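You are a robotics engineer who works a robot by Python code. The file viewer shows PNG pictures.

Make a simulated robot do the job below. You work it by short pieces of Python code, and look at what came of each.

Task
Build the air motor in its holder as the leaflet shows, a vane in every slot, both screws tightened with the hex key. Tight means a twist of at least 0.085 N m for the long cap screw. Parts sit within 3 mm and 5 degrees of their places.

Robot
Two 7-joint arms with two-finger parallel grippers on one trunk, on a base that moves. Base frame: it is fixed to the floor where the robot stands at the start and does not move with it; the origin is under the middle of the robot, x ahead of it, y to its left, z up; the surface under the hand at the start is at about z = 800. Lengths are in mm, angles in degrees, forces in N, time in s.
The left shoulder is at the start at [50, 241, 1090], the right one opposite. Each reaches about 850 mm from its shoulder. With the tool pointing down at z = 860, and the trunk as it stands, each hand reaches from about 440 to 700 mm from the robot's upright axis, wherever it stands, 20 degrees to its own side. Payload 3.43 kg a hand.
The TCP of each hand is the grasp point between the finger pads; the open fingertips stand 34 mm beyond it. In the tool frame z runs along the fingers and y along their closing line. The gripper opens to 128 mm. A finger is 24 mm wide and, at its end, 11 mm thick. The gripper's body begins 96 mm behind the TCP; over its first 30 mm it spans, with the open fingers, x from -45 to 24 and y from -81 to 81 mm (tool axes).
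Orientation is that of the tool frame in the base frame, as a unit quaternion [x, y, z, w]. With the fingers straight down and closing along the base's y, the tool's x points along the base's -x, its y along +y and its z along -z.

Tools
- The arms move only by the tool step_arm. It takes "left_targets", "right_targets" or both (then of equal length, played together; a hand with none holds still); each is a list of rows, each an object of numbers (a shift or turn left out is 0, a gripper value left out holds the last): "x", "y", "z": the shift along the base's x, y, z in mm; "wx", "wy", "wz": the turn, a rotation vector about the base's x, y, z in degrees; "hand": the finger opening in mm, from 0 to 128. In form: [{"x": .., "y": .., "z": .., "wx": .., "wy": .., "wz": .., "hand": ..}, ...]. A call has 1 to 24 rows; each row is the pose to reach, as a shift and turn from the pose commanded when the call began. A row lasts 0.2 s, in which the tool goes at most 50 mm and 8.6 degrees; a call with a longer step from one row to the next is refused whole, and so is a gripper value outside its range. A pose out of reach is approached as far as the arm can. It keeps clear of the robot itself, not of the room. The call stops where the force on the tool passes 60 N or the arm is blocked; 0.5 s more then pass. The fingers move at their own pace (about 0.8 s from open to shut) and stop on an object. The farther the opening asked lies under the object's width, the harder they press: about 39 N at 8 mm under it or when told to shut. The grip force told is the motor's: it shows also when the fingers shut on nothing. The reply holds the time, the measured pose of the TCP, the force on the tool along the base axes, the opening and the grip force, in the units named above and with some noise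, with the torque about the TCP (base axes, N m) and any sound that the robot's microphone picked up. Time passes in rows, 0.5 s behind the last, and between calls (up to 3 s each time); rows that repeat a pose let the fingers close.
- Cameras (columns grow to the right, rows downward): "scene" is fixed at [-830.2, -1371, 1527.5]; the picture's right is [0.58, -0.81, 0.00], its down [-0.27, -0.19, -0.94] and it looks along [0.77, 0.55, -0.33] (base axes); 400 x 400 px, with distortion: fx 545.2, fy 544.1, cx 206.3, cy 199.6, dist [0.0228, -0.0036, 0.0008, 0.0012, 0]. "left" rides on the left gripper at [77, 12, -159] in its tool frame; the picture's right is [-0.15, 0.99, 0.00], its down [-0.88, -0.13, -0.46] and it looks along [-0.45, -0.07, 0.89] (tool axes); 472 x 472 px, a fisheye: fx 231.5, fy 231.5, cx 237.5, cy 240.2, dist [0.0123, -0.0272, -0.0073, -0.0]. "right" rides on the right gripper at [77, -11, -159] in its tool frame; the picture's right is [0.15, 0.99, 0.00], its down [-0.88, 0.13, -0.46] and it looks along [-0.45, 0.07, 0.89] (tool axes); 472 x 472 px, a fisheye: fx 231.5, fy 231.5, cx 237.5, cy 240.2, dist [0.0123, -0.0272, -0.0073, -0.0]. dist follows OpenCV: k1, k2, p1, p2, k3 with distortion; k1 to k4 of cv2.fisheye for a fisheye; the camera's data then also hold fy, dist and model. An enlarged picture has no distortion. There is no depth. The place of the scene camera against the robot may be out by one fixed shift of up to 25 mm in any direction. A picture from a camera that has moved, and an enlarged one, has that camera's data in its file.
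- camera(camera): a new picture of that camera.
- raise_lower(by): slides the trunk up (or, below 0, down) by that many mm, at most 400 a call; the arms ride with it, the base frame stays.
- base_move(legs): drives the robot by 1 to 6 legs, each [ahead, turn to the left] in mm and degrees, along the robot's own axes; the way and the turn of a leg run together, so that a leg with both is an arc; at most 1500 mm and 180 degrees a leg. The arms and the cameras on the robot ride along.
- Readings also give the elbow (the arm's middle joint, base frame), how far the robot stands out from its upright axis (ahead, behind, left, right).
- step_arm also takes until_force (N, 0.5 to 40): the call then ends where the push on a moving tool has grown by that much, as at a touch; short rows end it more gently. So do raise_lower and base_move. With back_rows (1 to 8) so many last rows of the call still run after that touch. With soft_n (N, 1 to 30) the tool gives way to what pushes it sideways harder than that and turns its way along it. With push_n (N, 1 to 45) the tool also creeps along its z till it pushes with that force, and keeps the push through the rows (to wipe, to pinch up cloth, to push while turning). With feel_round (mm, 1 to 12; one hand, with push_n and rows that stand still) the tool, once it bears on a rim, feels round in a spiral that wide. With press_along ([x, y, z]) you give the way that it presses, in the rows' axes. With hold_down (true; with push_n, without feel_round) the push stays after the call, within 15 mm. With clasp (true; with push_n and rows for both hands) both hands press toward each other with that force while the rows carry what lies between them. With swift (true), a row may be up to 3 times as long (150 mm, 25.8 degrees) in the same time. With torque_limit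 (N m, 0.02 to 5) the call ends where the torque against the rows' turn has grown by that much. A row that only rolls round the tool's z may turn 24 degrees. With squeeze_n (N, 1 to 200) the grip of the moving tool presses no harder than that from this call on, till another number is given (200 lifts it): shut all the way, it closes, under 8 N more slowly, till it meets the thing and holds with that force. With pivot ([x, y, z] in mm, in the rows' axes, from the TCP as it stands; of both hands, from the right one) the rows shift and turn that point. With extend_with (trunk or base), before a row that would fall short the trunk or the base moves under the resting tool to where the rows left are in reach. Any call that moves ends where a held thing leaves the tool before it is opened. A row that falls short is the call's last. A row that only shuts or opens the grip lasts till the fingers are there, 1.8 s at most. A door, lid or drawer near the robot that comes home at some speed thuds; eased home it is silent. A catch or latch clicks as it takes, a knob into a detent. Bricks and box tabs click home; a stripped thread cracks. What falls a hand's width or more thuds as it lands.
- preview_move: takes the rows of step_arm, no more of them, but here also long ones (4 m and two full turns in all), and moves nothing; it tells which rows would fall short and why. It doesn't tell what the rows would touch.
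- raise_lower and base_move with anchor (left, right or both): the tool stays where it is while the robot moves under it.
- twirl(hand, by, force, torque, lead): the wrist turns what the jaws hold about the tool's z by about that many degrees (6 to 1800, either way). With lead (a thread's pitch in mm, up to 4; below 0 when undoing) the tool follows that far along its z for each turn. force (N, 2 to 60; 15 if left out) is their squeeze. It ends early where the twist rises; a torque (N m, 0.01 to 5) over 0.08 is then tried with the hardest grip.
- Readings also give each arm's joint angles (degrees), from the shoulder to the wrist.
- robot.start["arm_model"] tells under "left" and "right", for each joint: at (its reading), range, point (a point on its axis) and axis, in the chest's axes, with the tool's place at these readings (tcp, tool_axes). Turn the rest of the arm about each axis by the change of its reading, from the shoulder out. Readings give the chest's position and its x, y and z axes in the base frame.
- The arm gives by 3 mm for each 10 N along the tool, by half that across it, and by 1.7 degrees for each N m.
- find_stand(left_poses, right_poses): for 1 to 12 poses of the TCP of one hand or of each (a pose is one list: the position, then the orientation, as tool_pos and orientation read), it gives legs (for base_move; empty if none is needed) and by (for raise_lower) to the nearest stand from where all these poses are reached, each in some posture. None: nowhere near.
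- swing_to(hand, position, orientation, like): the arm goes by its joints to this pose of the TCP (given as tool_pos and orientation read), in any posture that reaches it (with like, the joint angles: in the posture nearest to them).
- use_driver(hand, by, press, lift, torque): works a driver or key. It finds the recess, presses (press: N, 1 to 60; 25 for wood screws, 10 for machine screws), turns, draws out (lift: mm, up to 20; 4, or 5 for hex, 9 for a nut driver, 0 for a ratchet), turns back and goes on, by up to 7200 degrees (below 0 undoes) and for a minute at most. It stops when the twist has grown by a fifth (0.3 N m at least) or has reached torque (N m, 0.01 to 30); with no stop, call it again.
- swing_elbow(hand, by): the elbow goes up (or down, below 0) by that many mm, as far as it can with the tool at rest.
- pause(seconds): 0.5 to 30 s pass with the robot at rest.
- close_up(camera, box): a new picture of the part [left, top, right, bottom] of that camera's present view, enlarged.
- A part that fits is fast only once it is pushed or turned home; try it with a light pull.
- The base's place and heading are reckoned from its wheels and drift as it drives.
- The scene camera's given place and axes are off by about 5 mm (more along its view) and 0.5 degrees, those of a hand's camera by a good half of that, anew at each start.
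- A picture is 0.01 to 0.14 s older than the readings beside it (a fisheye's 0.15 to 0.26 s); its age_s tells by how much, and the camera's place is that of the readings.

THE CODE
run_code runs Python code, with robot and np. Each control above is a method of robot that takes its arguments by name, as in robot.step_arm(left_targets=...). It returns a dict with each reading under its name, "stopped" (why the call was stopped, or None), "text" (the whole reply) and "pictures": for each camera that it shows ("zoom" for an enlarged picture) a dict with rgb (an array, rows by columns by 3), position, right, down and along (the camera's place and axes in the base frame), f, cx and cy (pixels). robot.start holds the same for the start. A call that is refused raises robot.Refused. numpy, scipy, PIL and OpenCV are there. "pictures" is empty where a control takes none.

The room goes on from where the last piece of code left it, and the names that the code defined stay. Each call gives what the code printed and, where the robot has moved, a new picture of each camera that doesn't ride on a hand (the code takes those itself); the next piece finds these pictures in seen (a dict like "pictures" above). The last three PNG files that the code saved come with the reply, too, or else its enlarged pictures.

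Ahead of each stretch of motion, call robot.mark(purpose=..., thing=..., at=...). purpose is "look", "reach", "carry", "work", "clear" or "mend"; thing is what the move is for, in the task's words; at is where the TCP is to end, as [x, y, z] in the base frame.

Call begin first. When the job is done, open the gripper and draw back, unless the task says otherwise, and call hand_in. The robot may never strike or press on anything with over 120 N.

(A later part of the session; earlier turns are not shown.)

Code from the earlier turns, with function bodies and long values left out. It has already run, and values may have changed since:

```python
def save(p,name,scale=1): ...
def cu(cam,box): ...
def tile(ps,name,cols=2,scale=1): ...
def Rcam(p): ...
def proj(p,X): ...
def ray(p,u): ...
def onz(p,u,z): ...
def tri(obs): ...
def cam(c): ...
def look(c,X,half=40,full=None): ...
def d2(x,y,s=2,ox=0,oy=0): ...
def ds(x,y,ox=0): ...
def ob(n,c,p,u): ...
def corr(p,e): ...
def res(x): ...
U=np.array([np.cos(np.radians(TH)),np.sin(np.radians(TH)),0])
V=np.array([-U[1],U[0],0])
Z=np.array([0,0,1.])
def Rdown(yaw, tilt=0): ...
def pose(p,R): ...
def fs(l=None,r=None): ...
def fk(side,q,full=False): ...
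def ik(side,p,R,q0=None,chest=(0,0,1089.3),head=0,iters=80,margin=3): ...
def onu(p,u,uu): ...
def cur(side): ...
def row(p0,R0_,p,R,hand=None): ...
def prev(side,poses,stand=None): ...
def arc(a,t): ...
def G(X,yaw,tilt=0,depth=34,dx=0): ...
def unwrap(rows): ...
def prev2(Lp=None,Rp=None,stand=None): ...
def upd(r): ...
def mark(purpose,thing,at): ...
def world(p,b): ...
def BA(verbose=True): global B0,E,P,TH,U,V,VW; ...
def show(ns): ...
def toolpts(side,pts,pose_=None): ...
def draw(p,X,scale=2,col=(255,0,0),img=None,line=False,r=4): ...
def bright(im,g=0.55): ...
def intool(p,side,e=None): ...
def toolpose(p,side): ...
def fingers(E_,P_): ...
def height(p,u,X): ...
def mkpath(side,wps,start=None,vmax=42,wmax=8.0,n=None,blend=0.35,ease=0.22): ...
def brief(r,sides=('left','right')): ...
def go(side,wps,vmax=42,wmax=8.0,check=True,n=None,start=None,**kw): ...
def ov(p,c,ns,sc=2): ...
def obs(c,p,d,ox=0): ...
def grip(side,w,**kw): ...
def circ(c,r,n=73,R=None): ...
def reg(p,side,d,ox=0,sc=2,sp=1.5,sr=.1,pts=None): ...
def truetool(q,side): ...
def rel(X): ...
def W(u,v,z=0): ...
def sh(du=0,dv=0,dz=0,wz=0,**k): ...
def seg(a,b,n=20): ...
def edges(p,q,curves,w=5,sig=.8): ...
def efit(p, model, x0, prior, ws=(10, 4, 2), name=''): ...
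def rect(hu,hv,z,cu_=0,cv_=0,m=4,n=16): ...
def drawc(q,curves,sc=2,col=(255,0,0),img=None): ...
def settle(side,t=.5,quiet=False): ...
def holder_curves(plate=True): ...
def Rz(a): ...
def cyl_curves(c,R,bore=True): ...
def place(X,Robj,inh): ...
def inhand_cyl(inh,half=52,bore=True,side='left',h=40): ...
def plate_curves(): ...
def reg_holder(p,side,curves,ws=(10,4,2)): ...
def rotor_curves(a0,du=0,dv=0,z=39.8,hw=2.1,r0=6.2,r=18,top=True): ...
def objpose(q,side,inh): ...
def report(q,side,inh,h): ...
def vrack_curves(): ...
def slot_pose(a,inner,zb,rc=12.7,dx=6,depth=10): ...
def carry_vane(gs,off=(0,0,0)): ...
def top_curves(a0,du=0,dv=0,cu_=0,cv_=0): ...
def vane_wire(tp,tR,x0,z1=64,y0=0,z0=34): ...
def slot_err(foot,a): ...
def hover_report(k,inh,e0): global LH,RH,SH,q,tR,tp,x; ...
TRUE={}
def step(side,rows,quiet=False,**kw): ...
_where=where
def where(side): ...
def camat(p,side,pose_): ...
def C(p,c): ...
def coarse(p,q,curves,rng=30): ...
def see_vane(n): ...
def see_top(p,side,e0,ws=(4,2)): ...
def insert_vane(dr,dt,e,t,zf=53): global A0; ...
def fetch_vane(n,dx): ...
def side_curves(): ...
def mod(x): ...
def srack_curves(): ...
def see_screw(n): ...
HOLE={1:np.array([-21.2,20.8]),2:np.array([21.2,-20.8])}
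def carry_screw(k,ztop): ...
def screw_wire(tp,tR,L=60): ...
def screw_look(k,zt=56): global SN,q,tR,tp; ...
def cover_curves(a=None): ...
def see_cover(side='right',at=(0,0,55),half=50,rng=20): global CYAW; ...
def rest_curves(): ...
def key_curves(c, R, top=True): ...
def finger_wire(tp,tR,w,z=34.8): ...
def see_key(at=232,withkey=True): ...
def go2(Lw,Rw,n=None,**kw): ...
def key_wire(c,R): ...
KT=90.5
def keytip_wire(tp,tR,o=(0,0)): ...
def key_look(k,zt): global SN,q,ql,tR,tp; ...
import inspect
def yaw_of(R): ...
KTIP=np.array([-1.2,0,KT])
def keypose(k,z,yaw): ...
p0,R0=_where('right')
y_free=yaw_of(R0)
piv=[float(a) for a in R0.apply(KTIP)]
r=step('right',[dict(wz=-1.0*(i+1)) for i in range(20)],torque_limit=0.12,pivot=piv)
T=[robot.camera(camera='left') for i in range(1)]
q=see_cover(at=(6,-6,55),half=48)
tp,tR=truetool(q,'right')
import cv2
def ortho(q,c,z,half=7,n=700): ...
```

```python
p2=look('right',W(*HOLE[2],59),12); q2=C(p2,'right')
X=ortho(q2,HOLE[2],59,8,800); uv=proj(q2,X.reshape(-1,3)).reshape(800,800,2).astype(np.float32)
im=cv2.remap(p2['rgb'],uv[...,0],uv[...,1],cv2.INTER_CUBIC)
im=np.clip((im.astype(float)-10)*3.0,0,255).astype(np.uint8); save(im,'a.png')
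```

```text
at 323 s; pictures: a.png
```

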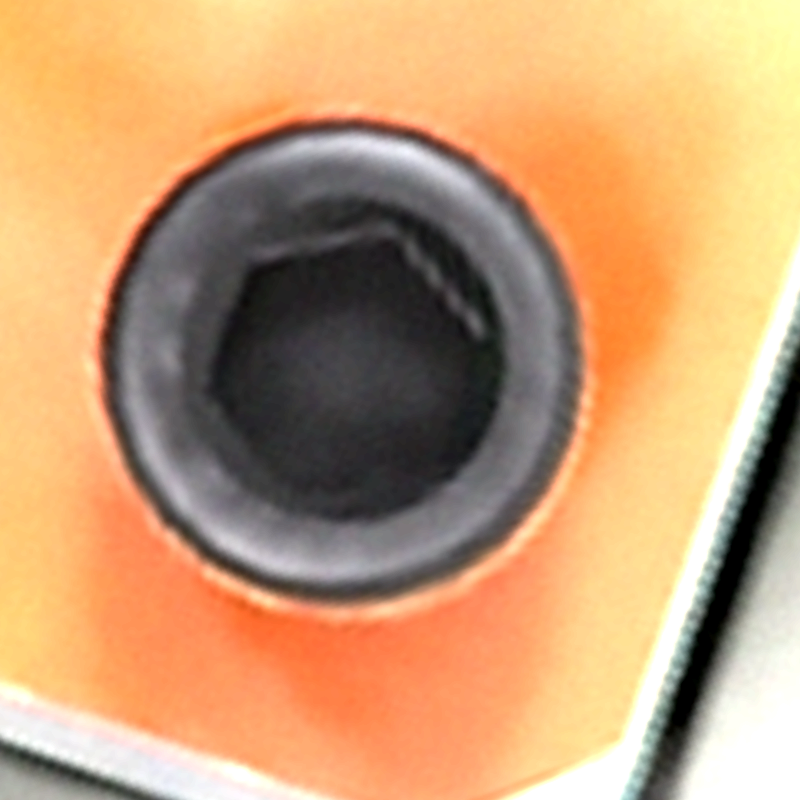

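```python
TRUE['right']=(tp,_where('right')[1]); p0,R0=TRUE['right']; y0=yaw_of(R0); tip0=p0+R0.apply(KTIP)
rows=[]
for dz,dy in ((0.3,3.5),(3,5),(7,5)):
    R=Rz(dy)*R0; rows.append(row(p0,R0,tip0+Z*dz-R.apply(KTIP),R))
N=21; t_end=W(*HOLE[2],64.5); t_a=tip0+Z*7; yend=265.0
wts=np.r_[0.6,np.ones(N-3),0.8,0.4]; fr=np.cumsum(wts)/wts.sum()
for i in range(N):
    f=fr[i]; s=np.clip((f-0.05)/0.95,0,1); s=s*s*(3-2*s)
    X=t_a+(t_end-t_a)*s; X[2]=np.interp(f,[0,.1,.2,.7,1],[t_a[2],W(0,0,65)[2],W(0,0,68)[2],W(0,0,68)[2],t_end[2]])
    R=Rdown(y0+5+(yend-y0-5)*f,0); rows.append(row(p0,R0,X-R.apply(KTIP),R))
rows=unwrap(rows); print(rows[-1],(yend-y0-5)/wts.sum())
print(robot.preview_move(right_targets=rows)['text'])
mark('carry','hex key to screw 2',keypose(2,64.5,yend)[0])
r=step('right',rows,until_force=5)
if not r['stopped']: key_look(2,59); print('real tip',rel(tp+tR.apply(KTIP)))
```

```text
{'x': 24.964769784733562, 'y': -52.36395473793698, 'z': 12.88261886153282, 'wx': 0.6329268353531856, 'wy': 0.9217814924494919, 'wz': 161.54177646500133} 7.906191999388644
every row is in reach
time_s: 328.6 | R.tool_pos: [456.1, -277.1, 996.4] | R.orientation: [0.738, 0.675, 0.001, -0.002] | R.ft_force: [-0.4, 0.8, -0.3] | R.ft_torque: [0.03, -0.02, 0.0] | R.grip_width: 4.1 | R.grasp_force: 38.8 | R.joint angles: [104.9, 33.6, -81.7, 104.5, -73.3, 102.4, -31.4] | right joints allow a turn about the tool's z of: [210.0, -140.0] | stops so far: 1 | chest [113.1, -21.3, 1088.3]
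fit cover (-4, 3) [-0.13  0.07 -0.36  0.02  0.01  0.02  0.97] inl 91 / 107 med 0.22
tool [ 21.09 -18.89 155.01] tip [ 21.09 -18.85  64.51] hole [ 21.29 -20.7 ] lean [0.01 0.02]
real tip [ 21.39 -20.01  64.51]
at 329 s; pictures: scene, a.png, b.png, c.png
```

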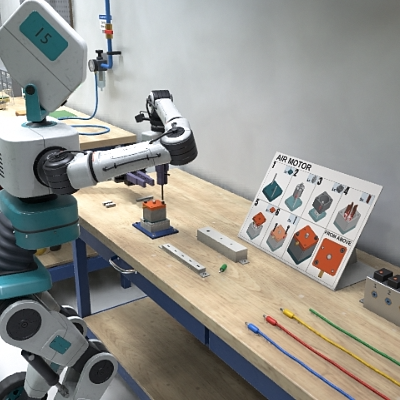

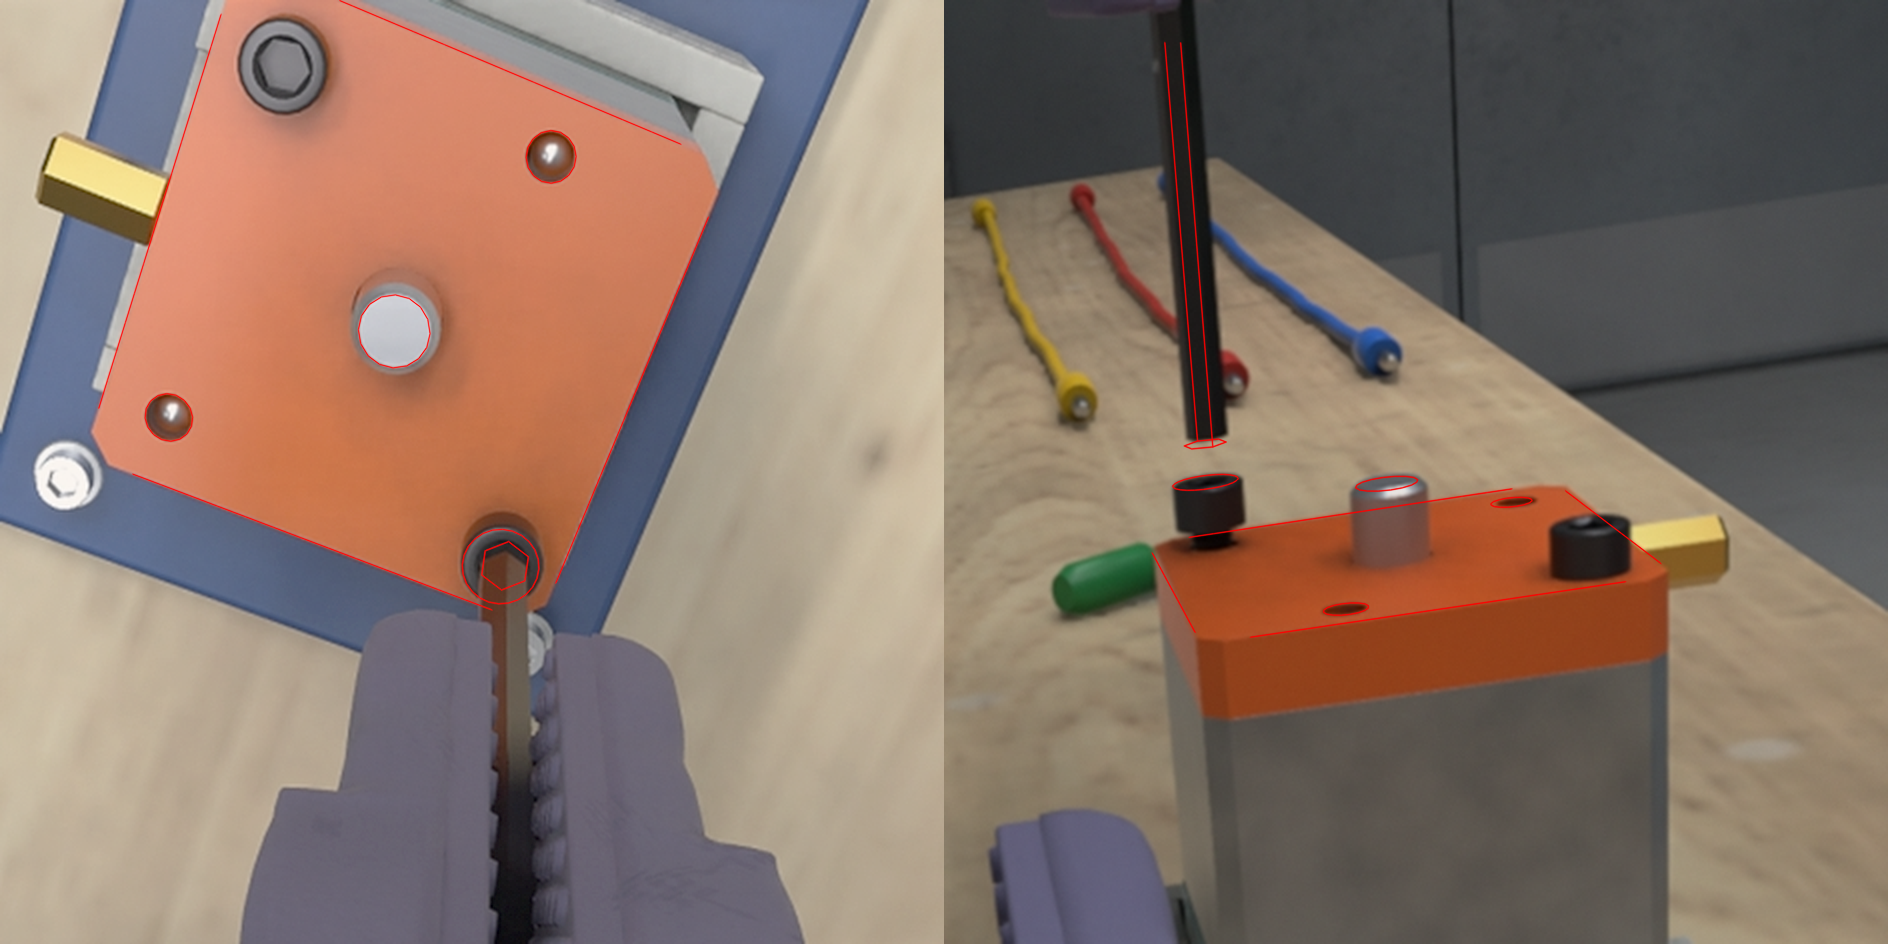

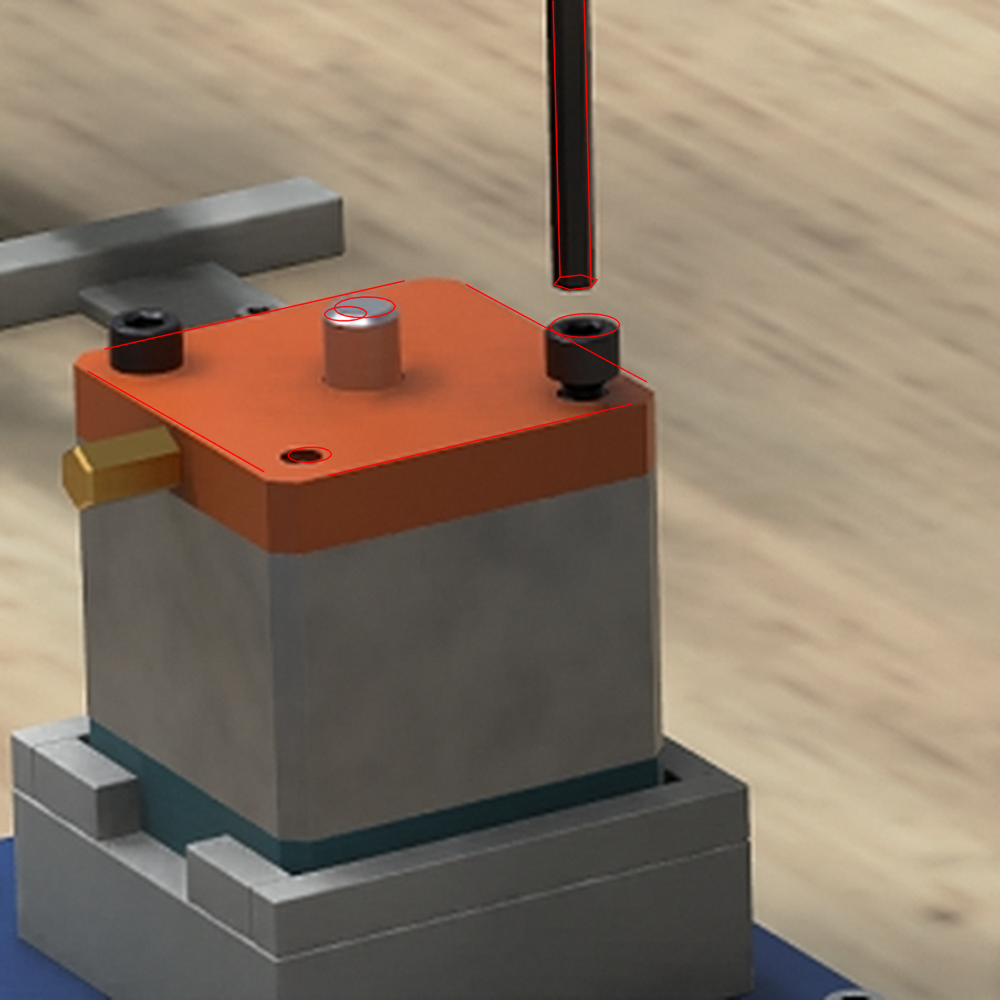

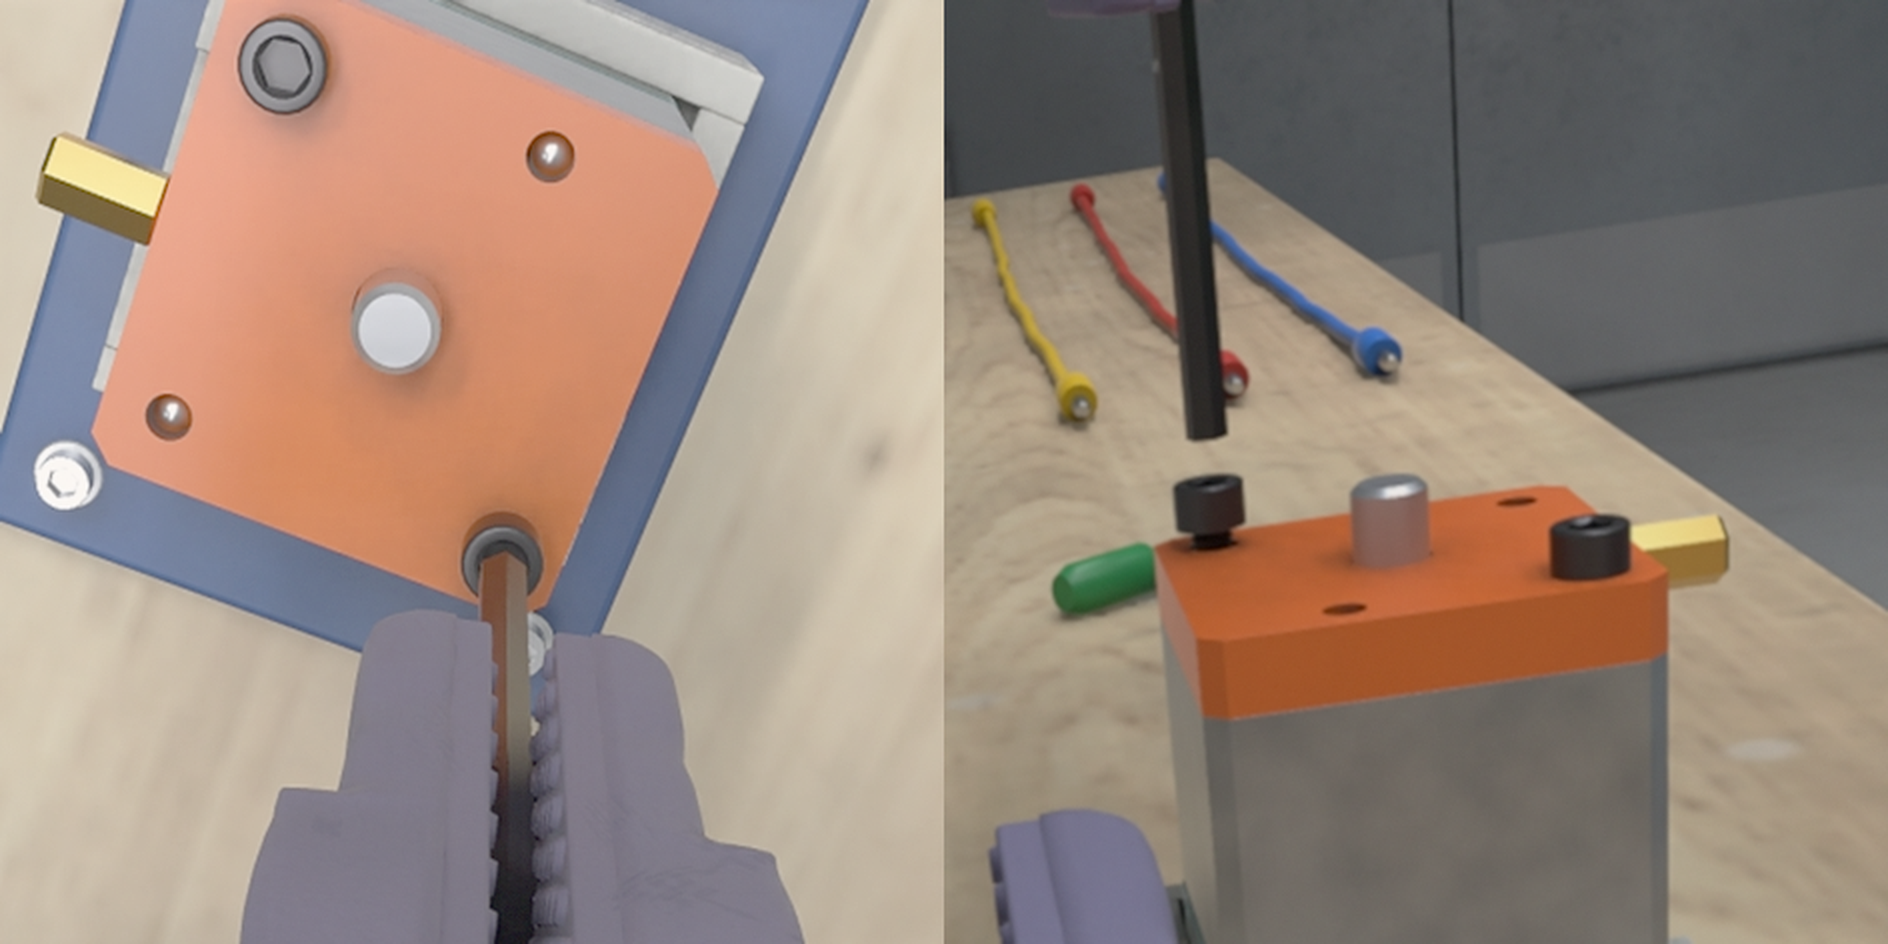

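```python
mark('work','screw 2 with the hex key',W(*HOLE[2],56-3+KT))
TRUE.pop('right',None)
r=upd(robot.use_driver(hand='right',by=1800,press=10,lift=5,torque=0.14))
brief(r,('right',)); print(r['stopped'])
key_look(2,56); print('real tip',rel(tp+tR.apply(KTIP)),yaw_of(tR))
```

```text
time_s: 384.9 | R.tool_pos: [454.7, -277.7, 993.3] | R.orientation: [0.771, -0.637, 0.001, 0.003] | R.ft_force: [-0.4, -0.3, -0.6] | R.ft_torque: [0.0, 0.02, -0.01] | R.grip_width: 4.1 | R.grasp_force: 38.4 | R.joint angles: [118.1, 33.6, -98.3, 104.9, -65.8, 91.8, 128.6] | stops so far: 1 | turned: 484.0 | chest [113.1, -21.4, 1088.3]
None
fit cover (7, 7) [-0.09  0.09 -0.08 -0.    0.01 -0.01 -0.97] inl 52 / 107 med 0.09
tool [ 21.09 -22.44 152.51] tip [ 21.04 -23.04  62.01] hole [ 20.94 -21.06] lean [-0.15 -0.35]
real tip [ 20.43 -22.01  62.  ] 101.33452036859349
at 385 s; pictures: scene, a.png, b.png, c.png
```

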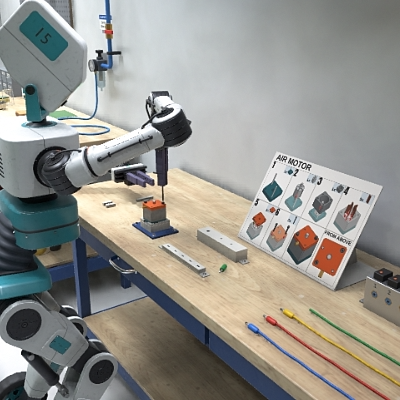

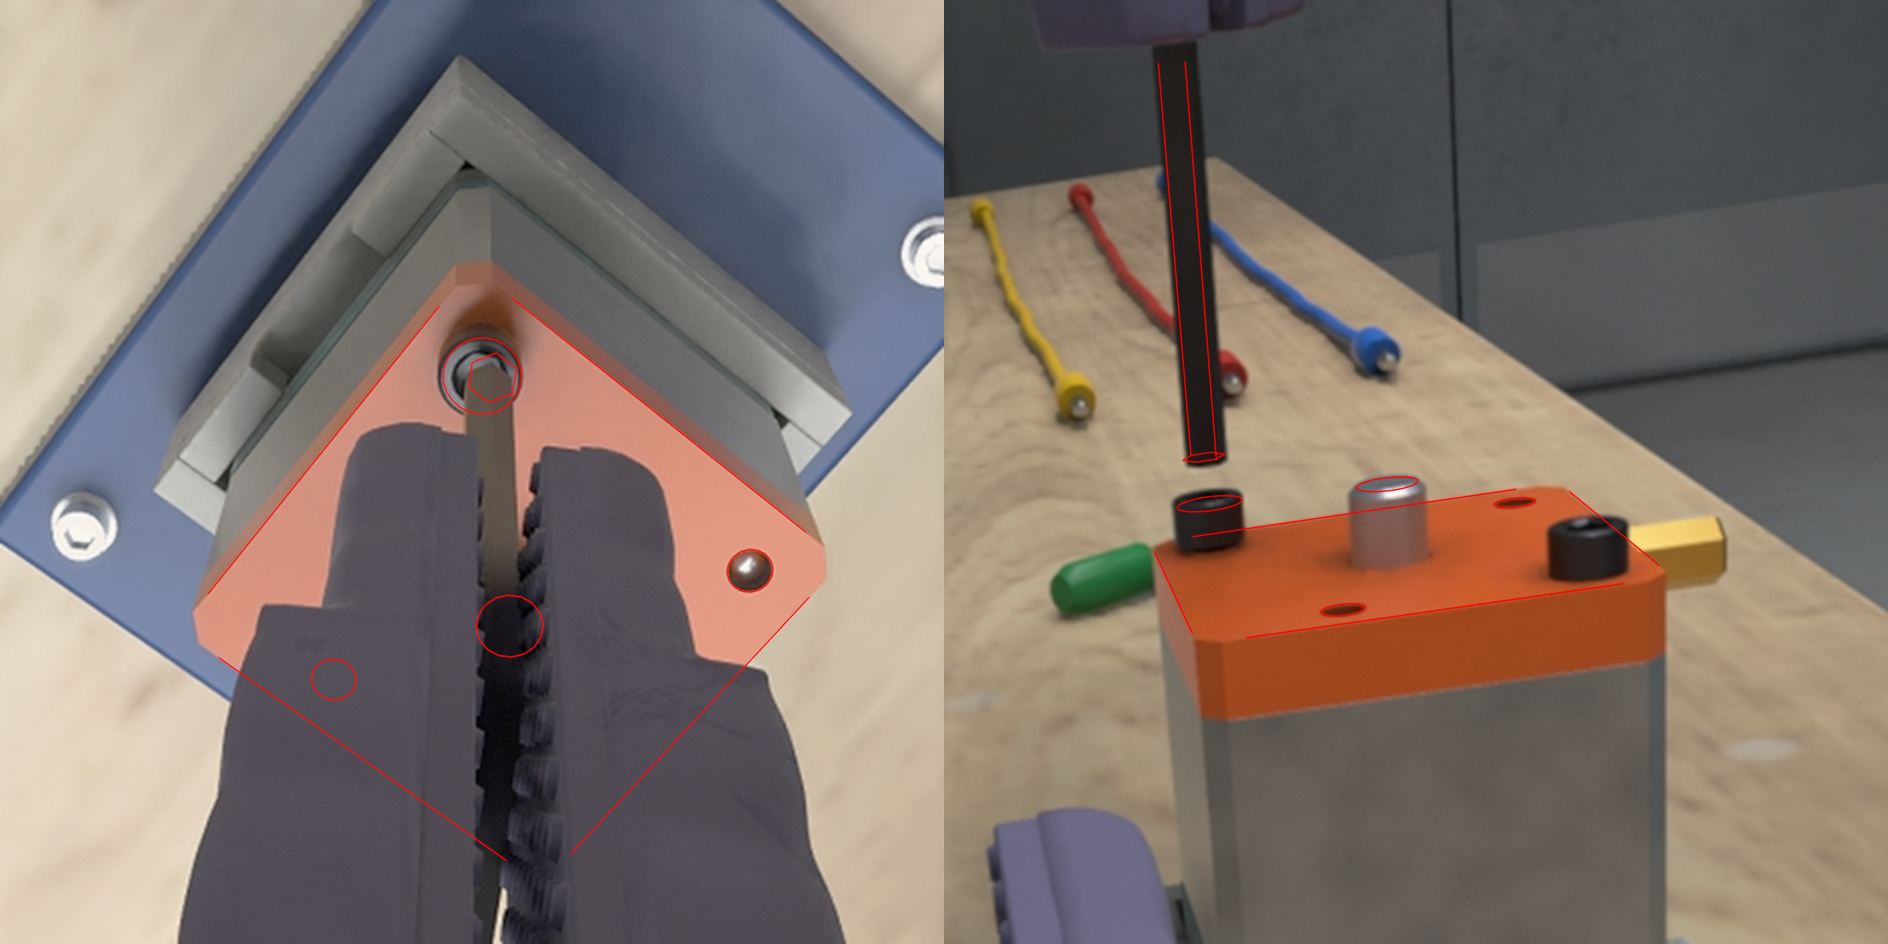

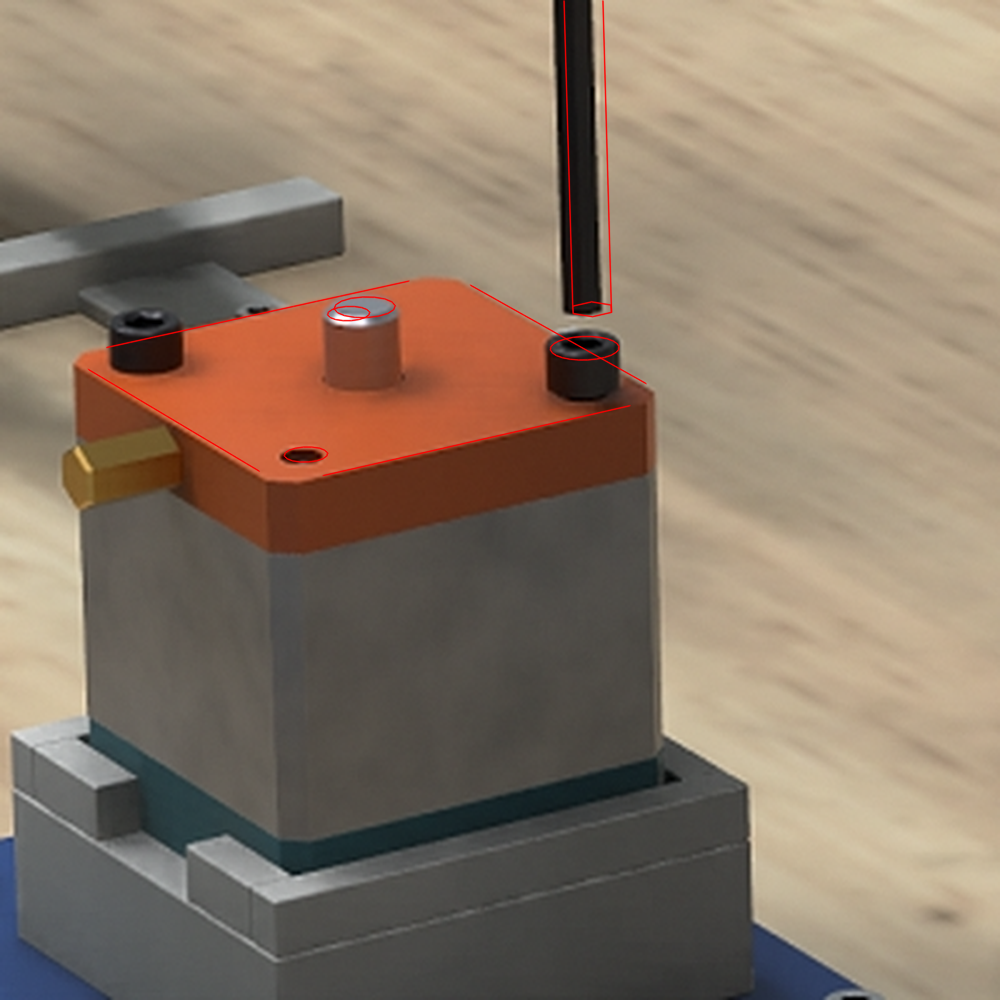

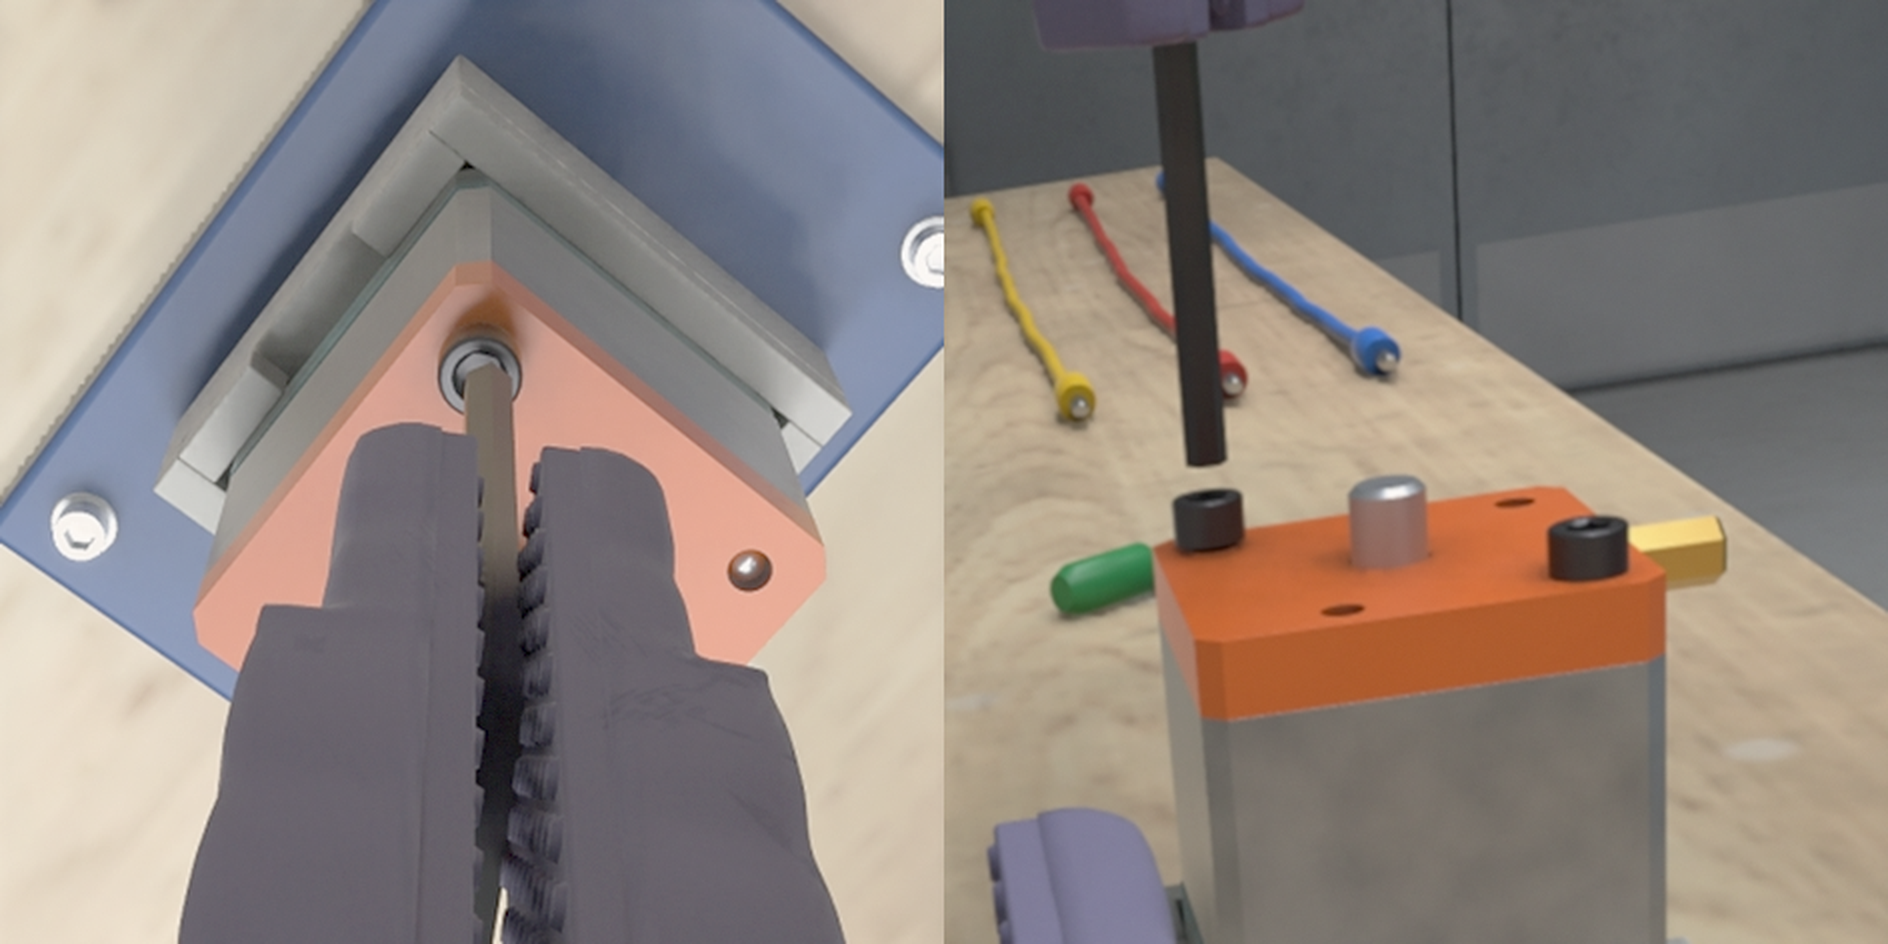

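```python
TRUE['right']=(tp,_where('right')[1]); p0,R0=TRUE['right']; y0=yaw_of(R0)
tot=228.0
pe,Re=keypose(2,62.0,y0+tot); pe=pe-0.6*U-0.6*V   # the tool came out about this much beyond after both earlier wind-backs
angs=np.r_[8,np.cumsum([8+18]+[23.5]*8+[14])]; print(angs)
rows=unwrap([row(p0,R0,pe,Rdown(y0+a,0)) for a in angs])
print(robot.preview_move(right_targets=rows)['text'])
mark('work','screw 2 with the hex key',pe)
r=step('right',rows)
key_look(2,56.8); print('real tip',rel(tp+tR.apply(KTIP)),yaw_of(tR))
```

```text
[  8.   26.   49.5  73.   96.5 120.  143.5 167.  190.5 214.  228. ]
every row is in reach
time_s: 387.5 | R.tool_pos: [452.7, -276.6, 992.6] | R.orientation: [0.266, 0.964, 0.0, 0.0] | R.ft_force: [-0.6, 0.7, -0.2] | R.ft_torque: [0.01, -0.04, 0.0] | R.grip_width: 4.1 | R.grasp_force: 39.3 | R.joint angles: [105.7, 34.0, -82.9, 105.5, -72.9, 101.5, -95.4] | right joints allow a turn about the tool's z of: [300.0, -80.0] | stops so far: 1 | chest [113.1, -20.2, 1088.4]
fit cover (-5, 5) [-0.06 -0.04 -0.98 -0.02  0.01  0.02  0.99] inl 95 / 107 med 0.17
tool [ 17.8  -20.23 152.86] tip [ 17.83 -20.2   62.36] hole [ 21.3 -20.7] lean [0.02 0.01]
real tip [ 19.01 -20.44  62.36] -30.86980224781569
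at 387 s; pictures: scene, a.png, b.png, c.png
```

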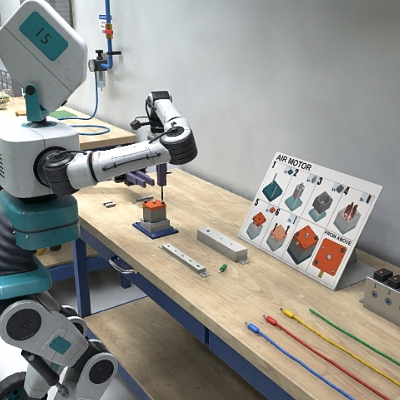

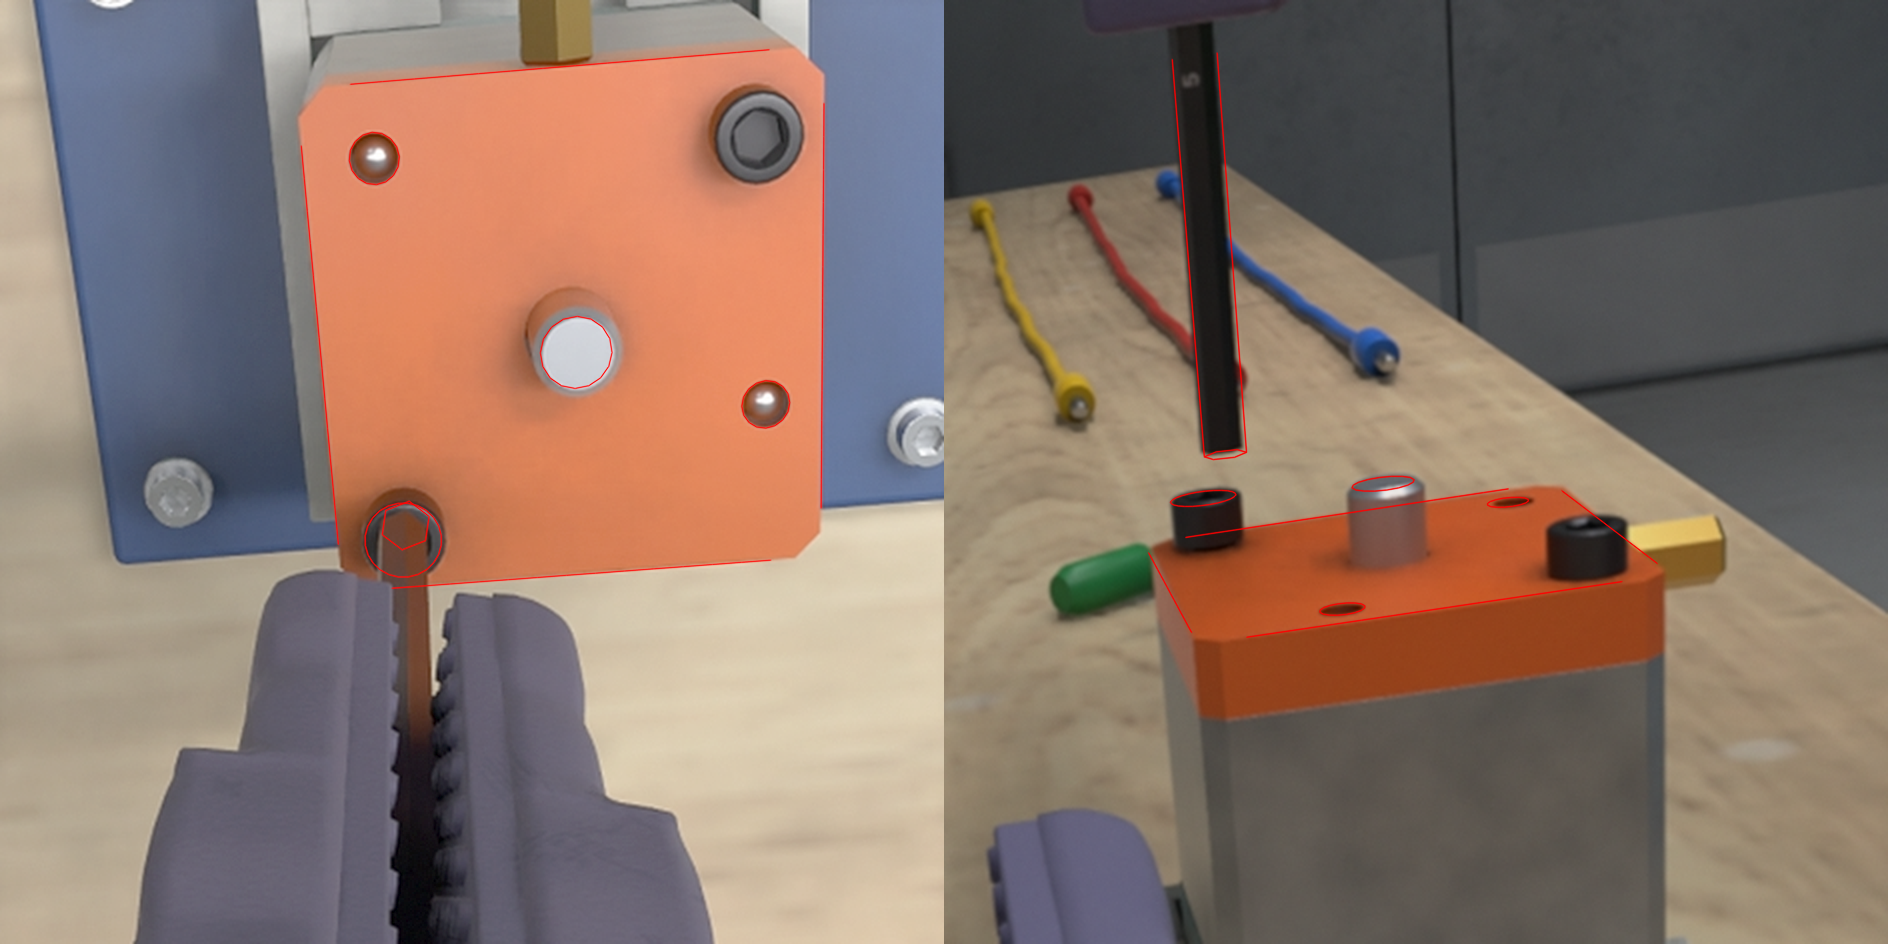

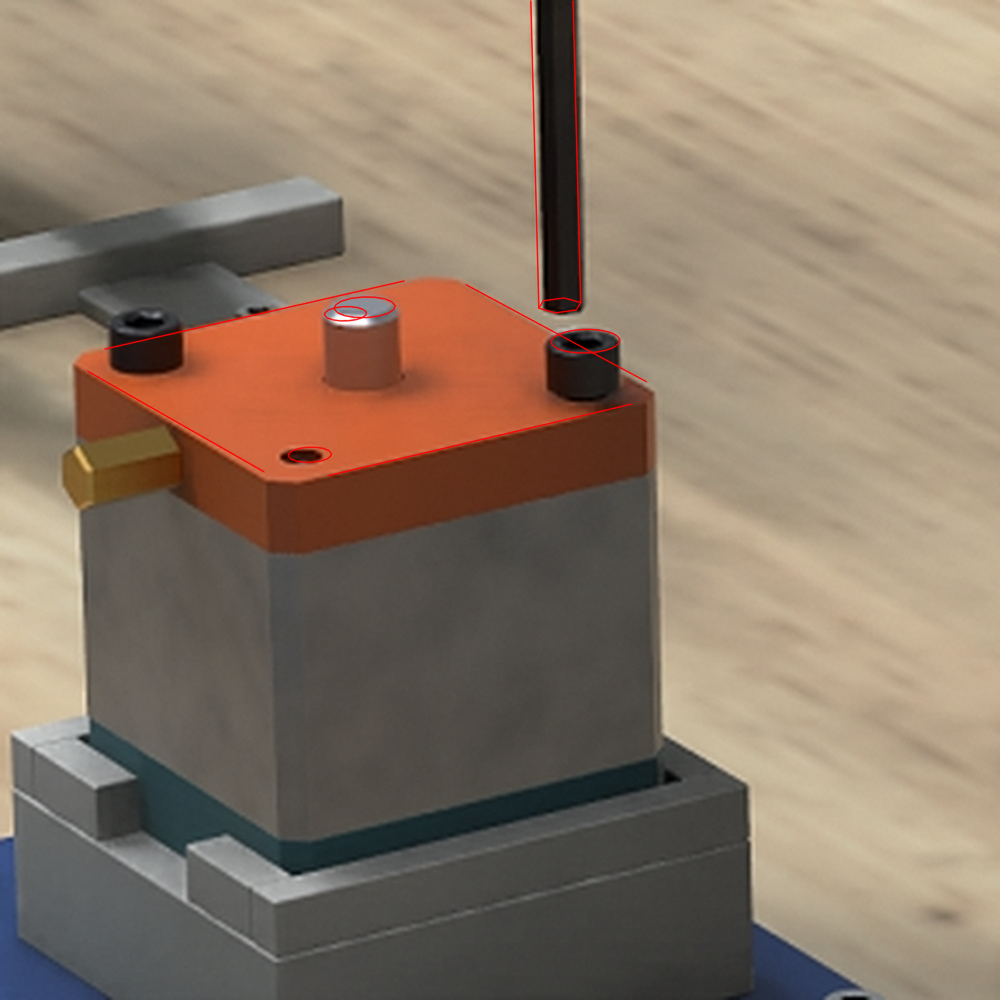

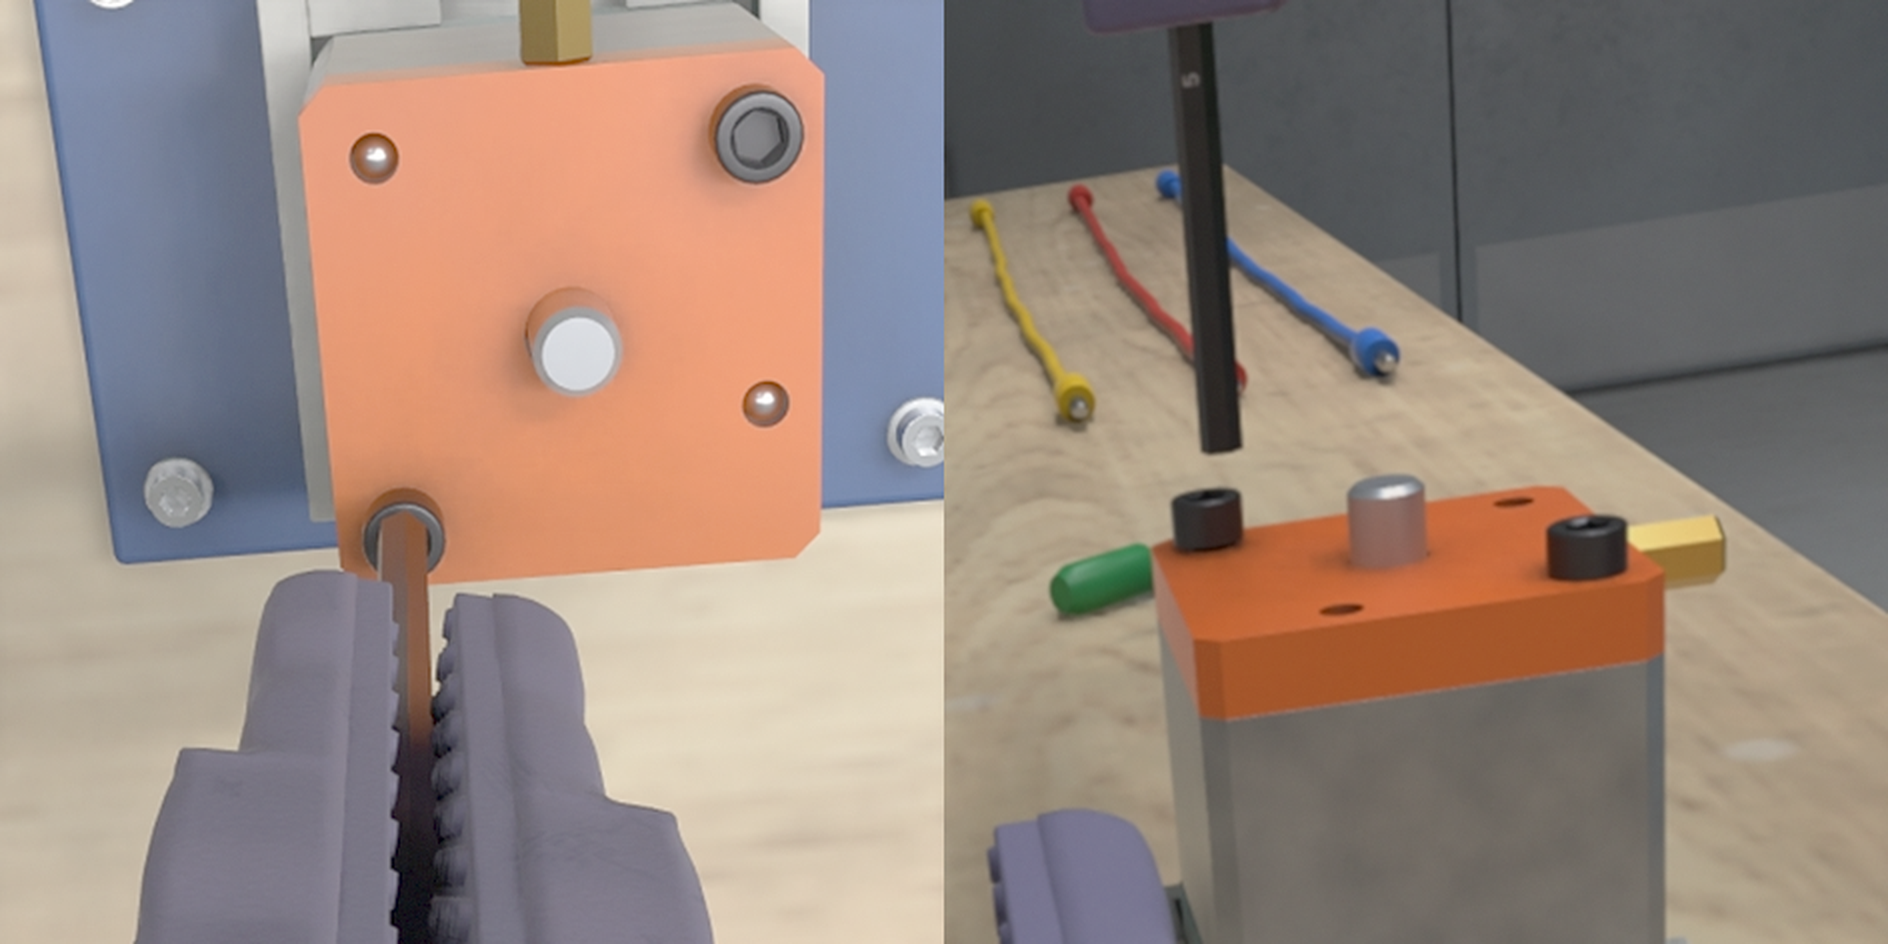

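```python
mark('work','screw 2 with the hex key',W(*HOLE[2],56-3+KT))
r=step('right',[sh(2.2,-0.3,-1.2)])
TRUE.pop('right',None)
r=upd(robot.use_driver(hand='right',by=1080,press=10,lift=5,torque=0.14))
brief(r,('right',)); print(r['stopped'])
key_look(2,56); print('real tip',rel(tp+tR.apply(KTIP)),yaw_of(tR))
```

```text
time_s: 388.0 | R.tool_pos: [454.5, -277.8, 991.3] | R.orientation: [0.267, 0.964, 0.0, 0.0] | R.ft_force: [0.0, -0.9, -0.6] | R.ft_torque: [0.04, -0.06, 0.01] | R.grip_width: 4.1 | R.grasp_force: 39.0 | R.joint angles: [105.5, 34.0, -83.0, 105.1, -73.2, 101.4, -95.6] | right joints allow a turn about the tool's z of: [300.0, -80.0] | stops so far: 1 | chest [113.0, -20.2, 1088.4]
time_s: 426.7 | R.tool_pos: [454.5, -276.1, 981.7] | R.orientation: [0.82, -0.573, 0.004, 0.0] | R.ft_force: [0.3, -1.0, 0.0] | R.ft_torque: [-0.01, -0.03, 0.0] | R.grip_width: 4.2 | R.grasp_force: 38.7 | R.joint angles: [117.6, 34.1, -99.1, 106.2, -66.9, 90.2, 120.0] | stops so far: 1 | turned: 226.0 | stopped: the twist has grown | chest [112.9, -20.1, 1088.3]
the twist has grown
fit cover (7, 8) [ 0.11  0.25  0.07 -0.    0.01 -0.01 -1.09] inl 47 / 107 med 0.1
tool [ 21.01 -21.86 143.35] tip [ 21.88 -22.12  52.85] hole [ 20.9 -21.1] lean [ 0.47 -0.34]
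real tip [ 21.12 -21.2   52.84] 110.27900573430077
at 427 s; pictures: scene, a.png, b.png, c.png
```

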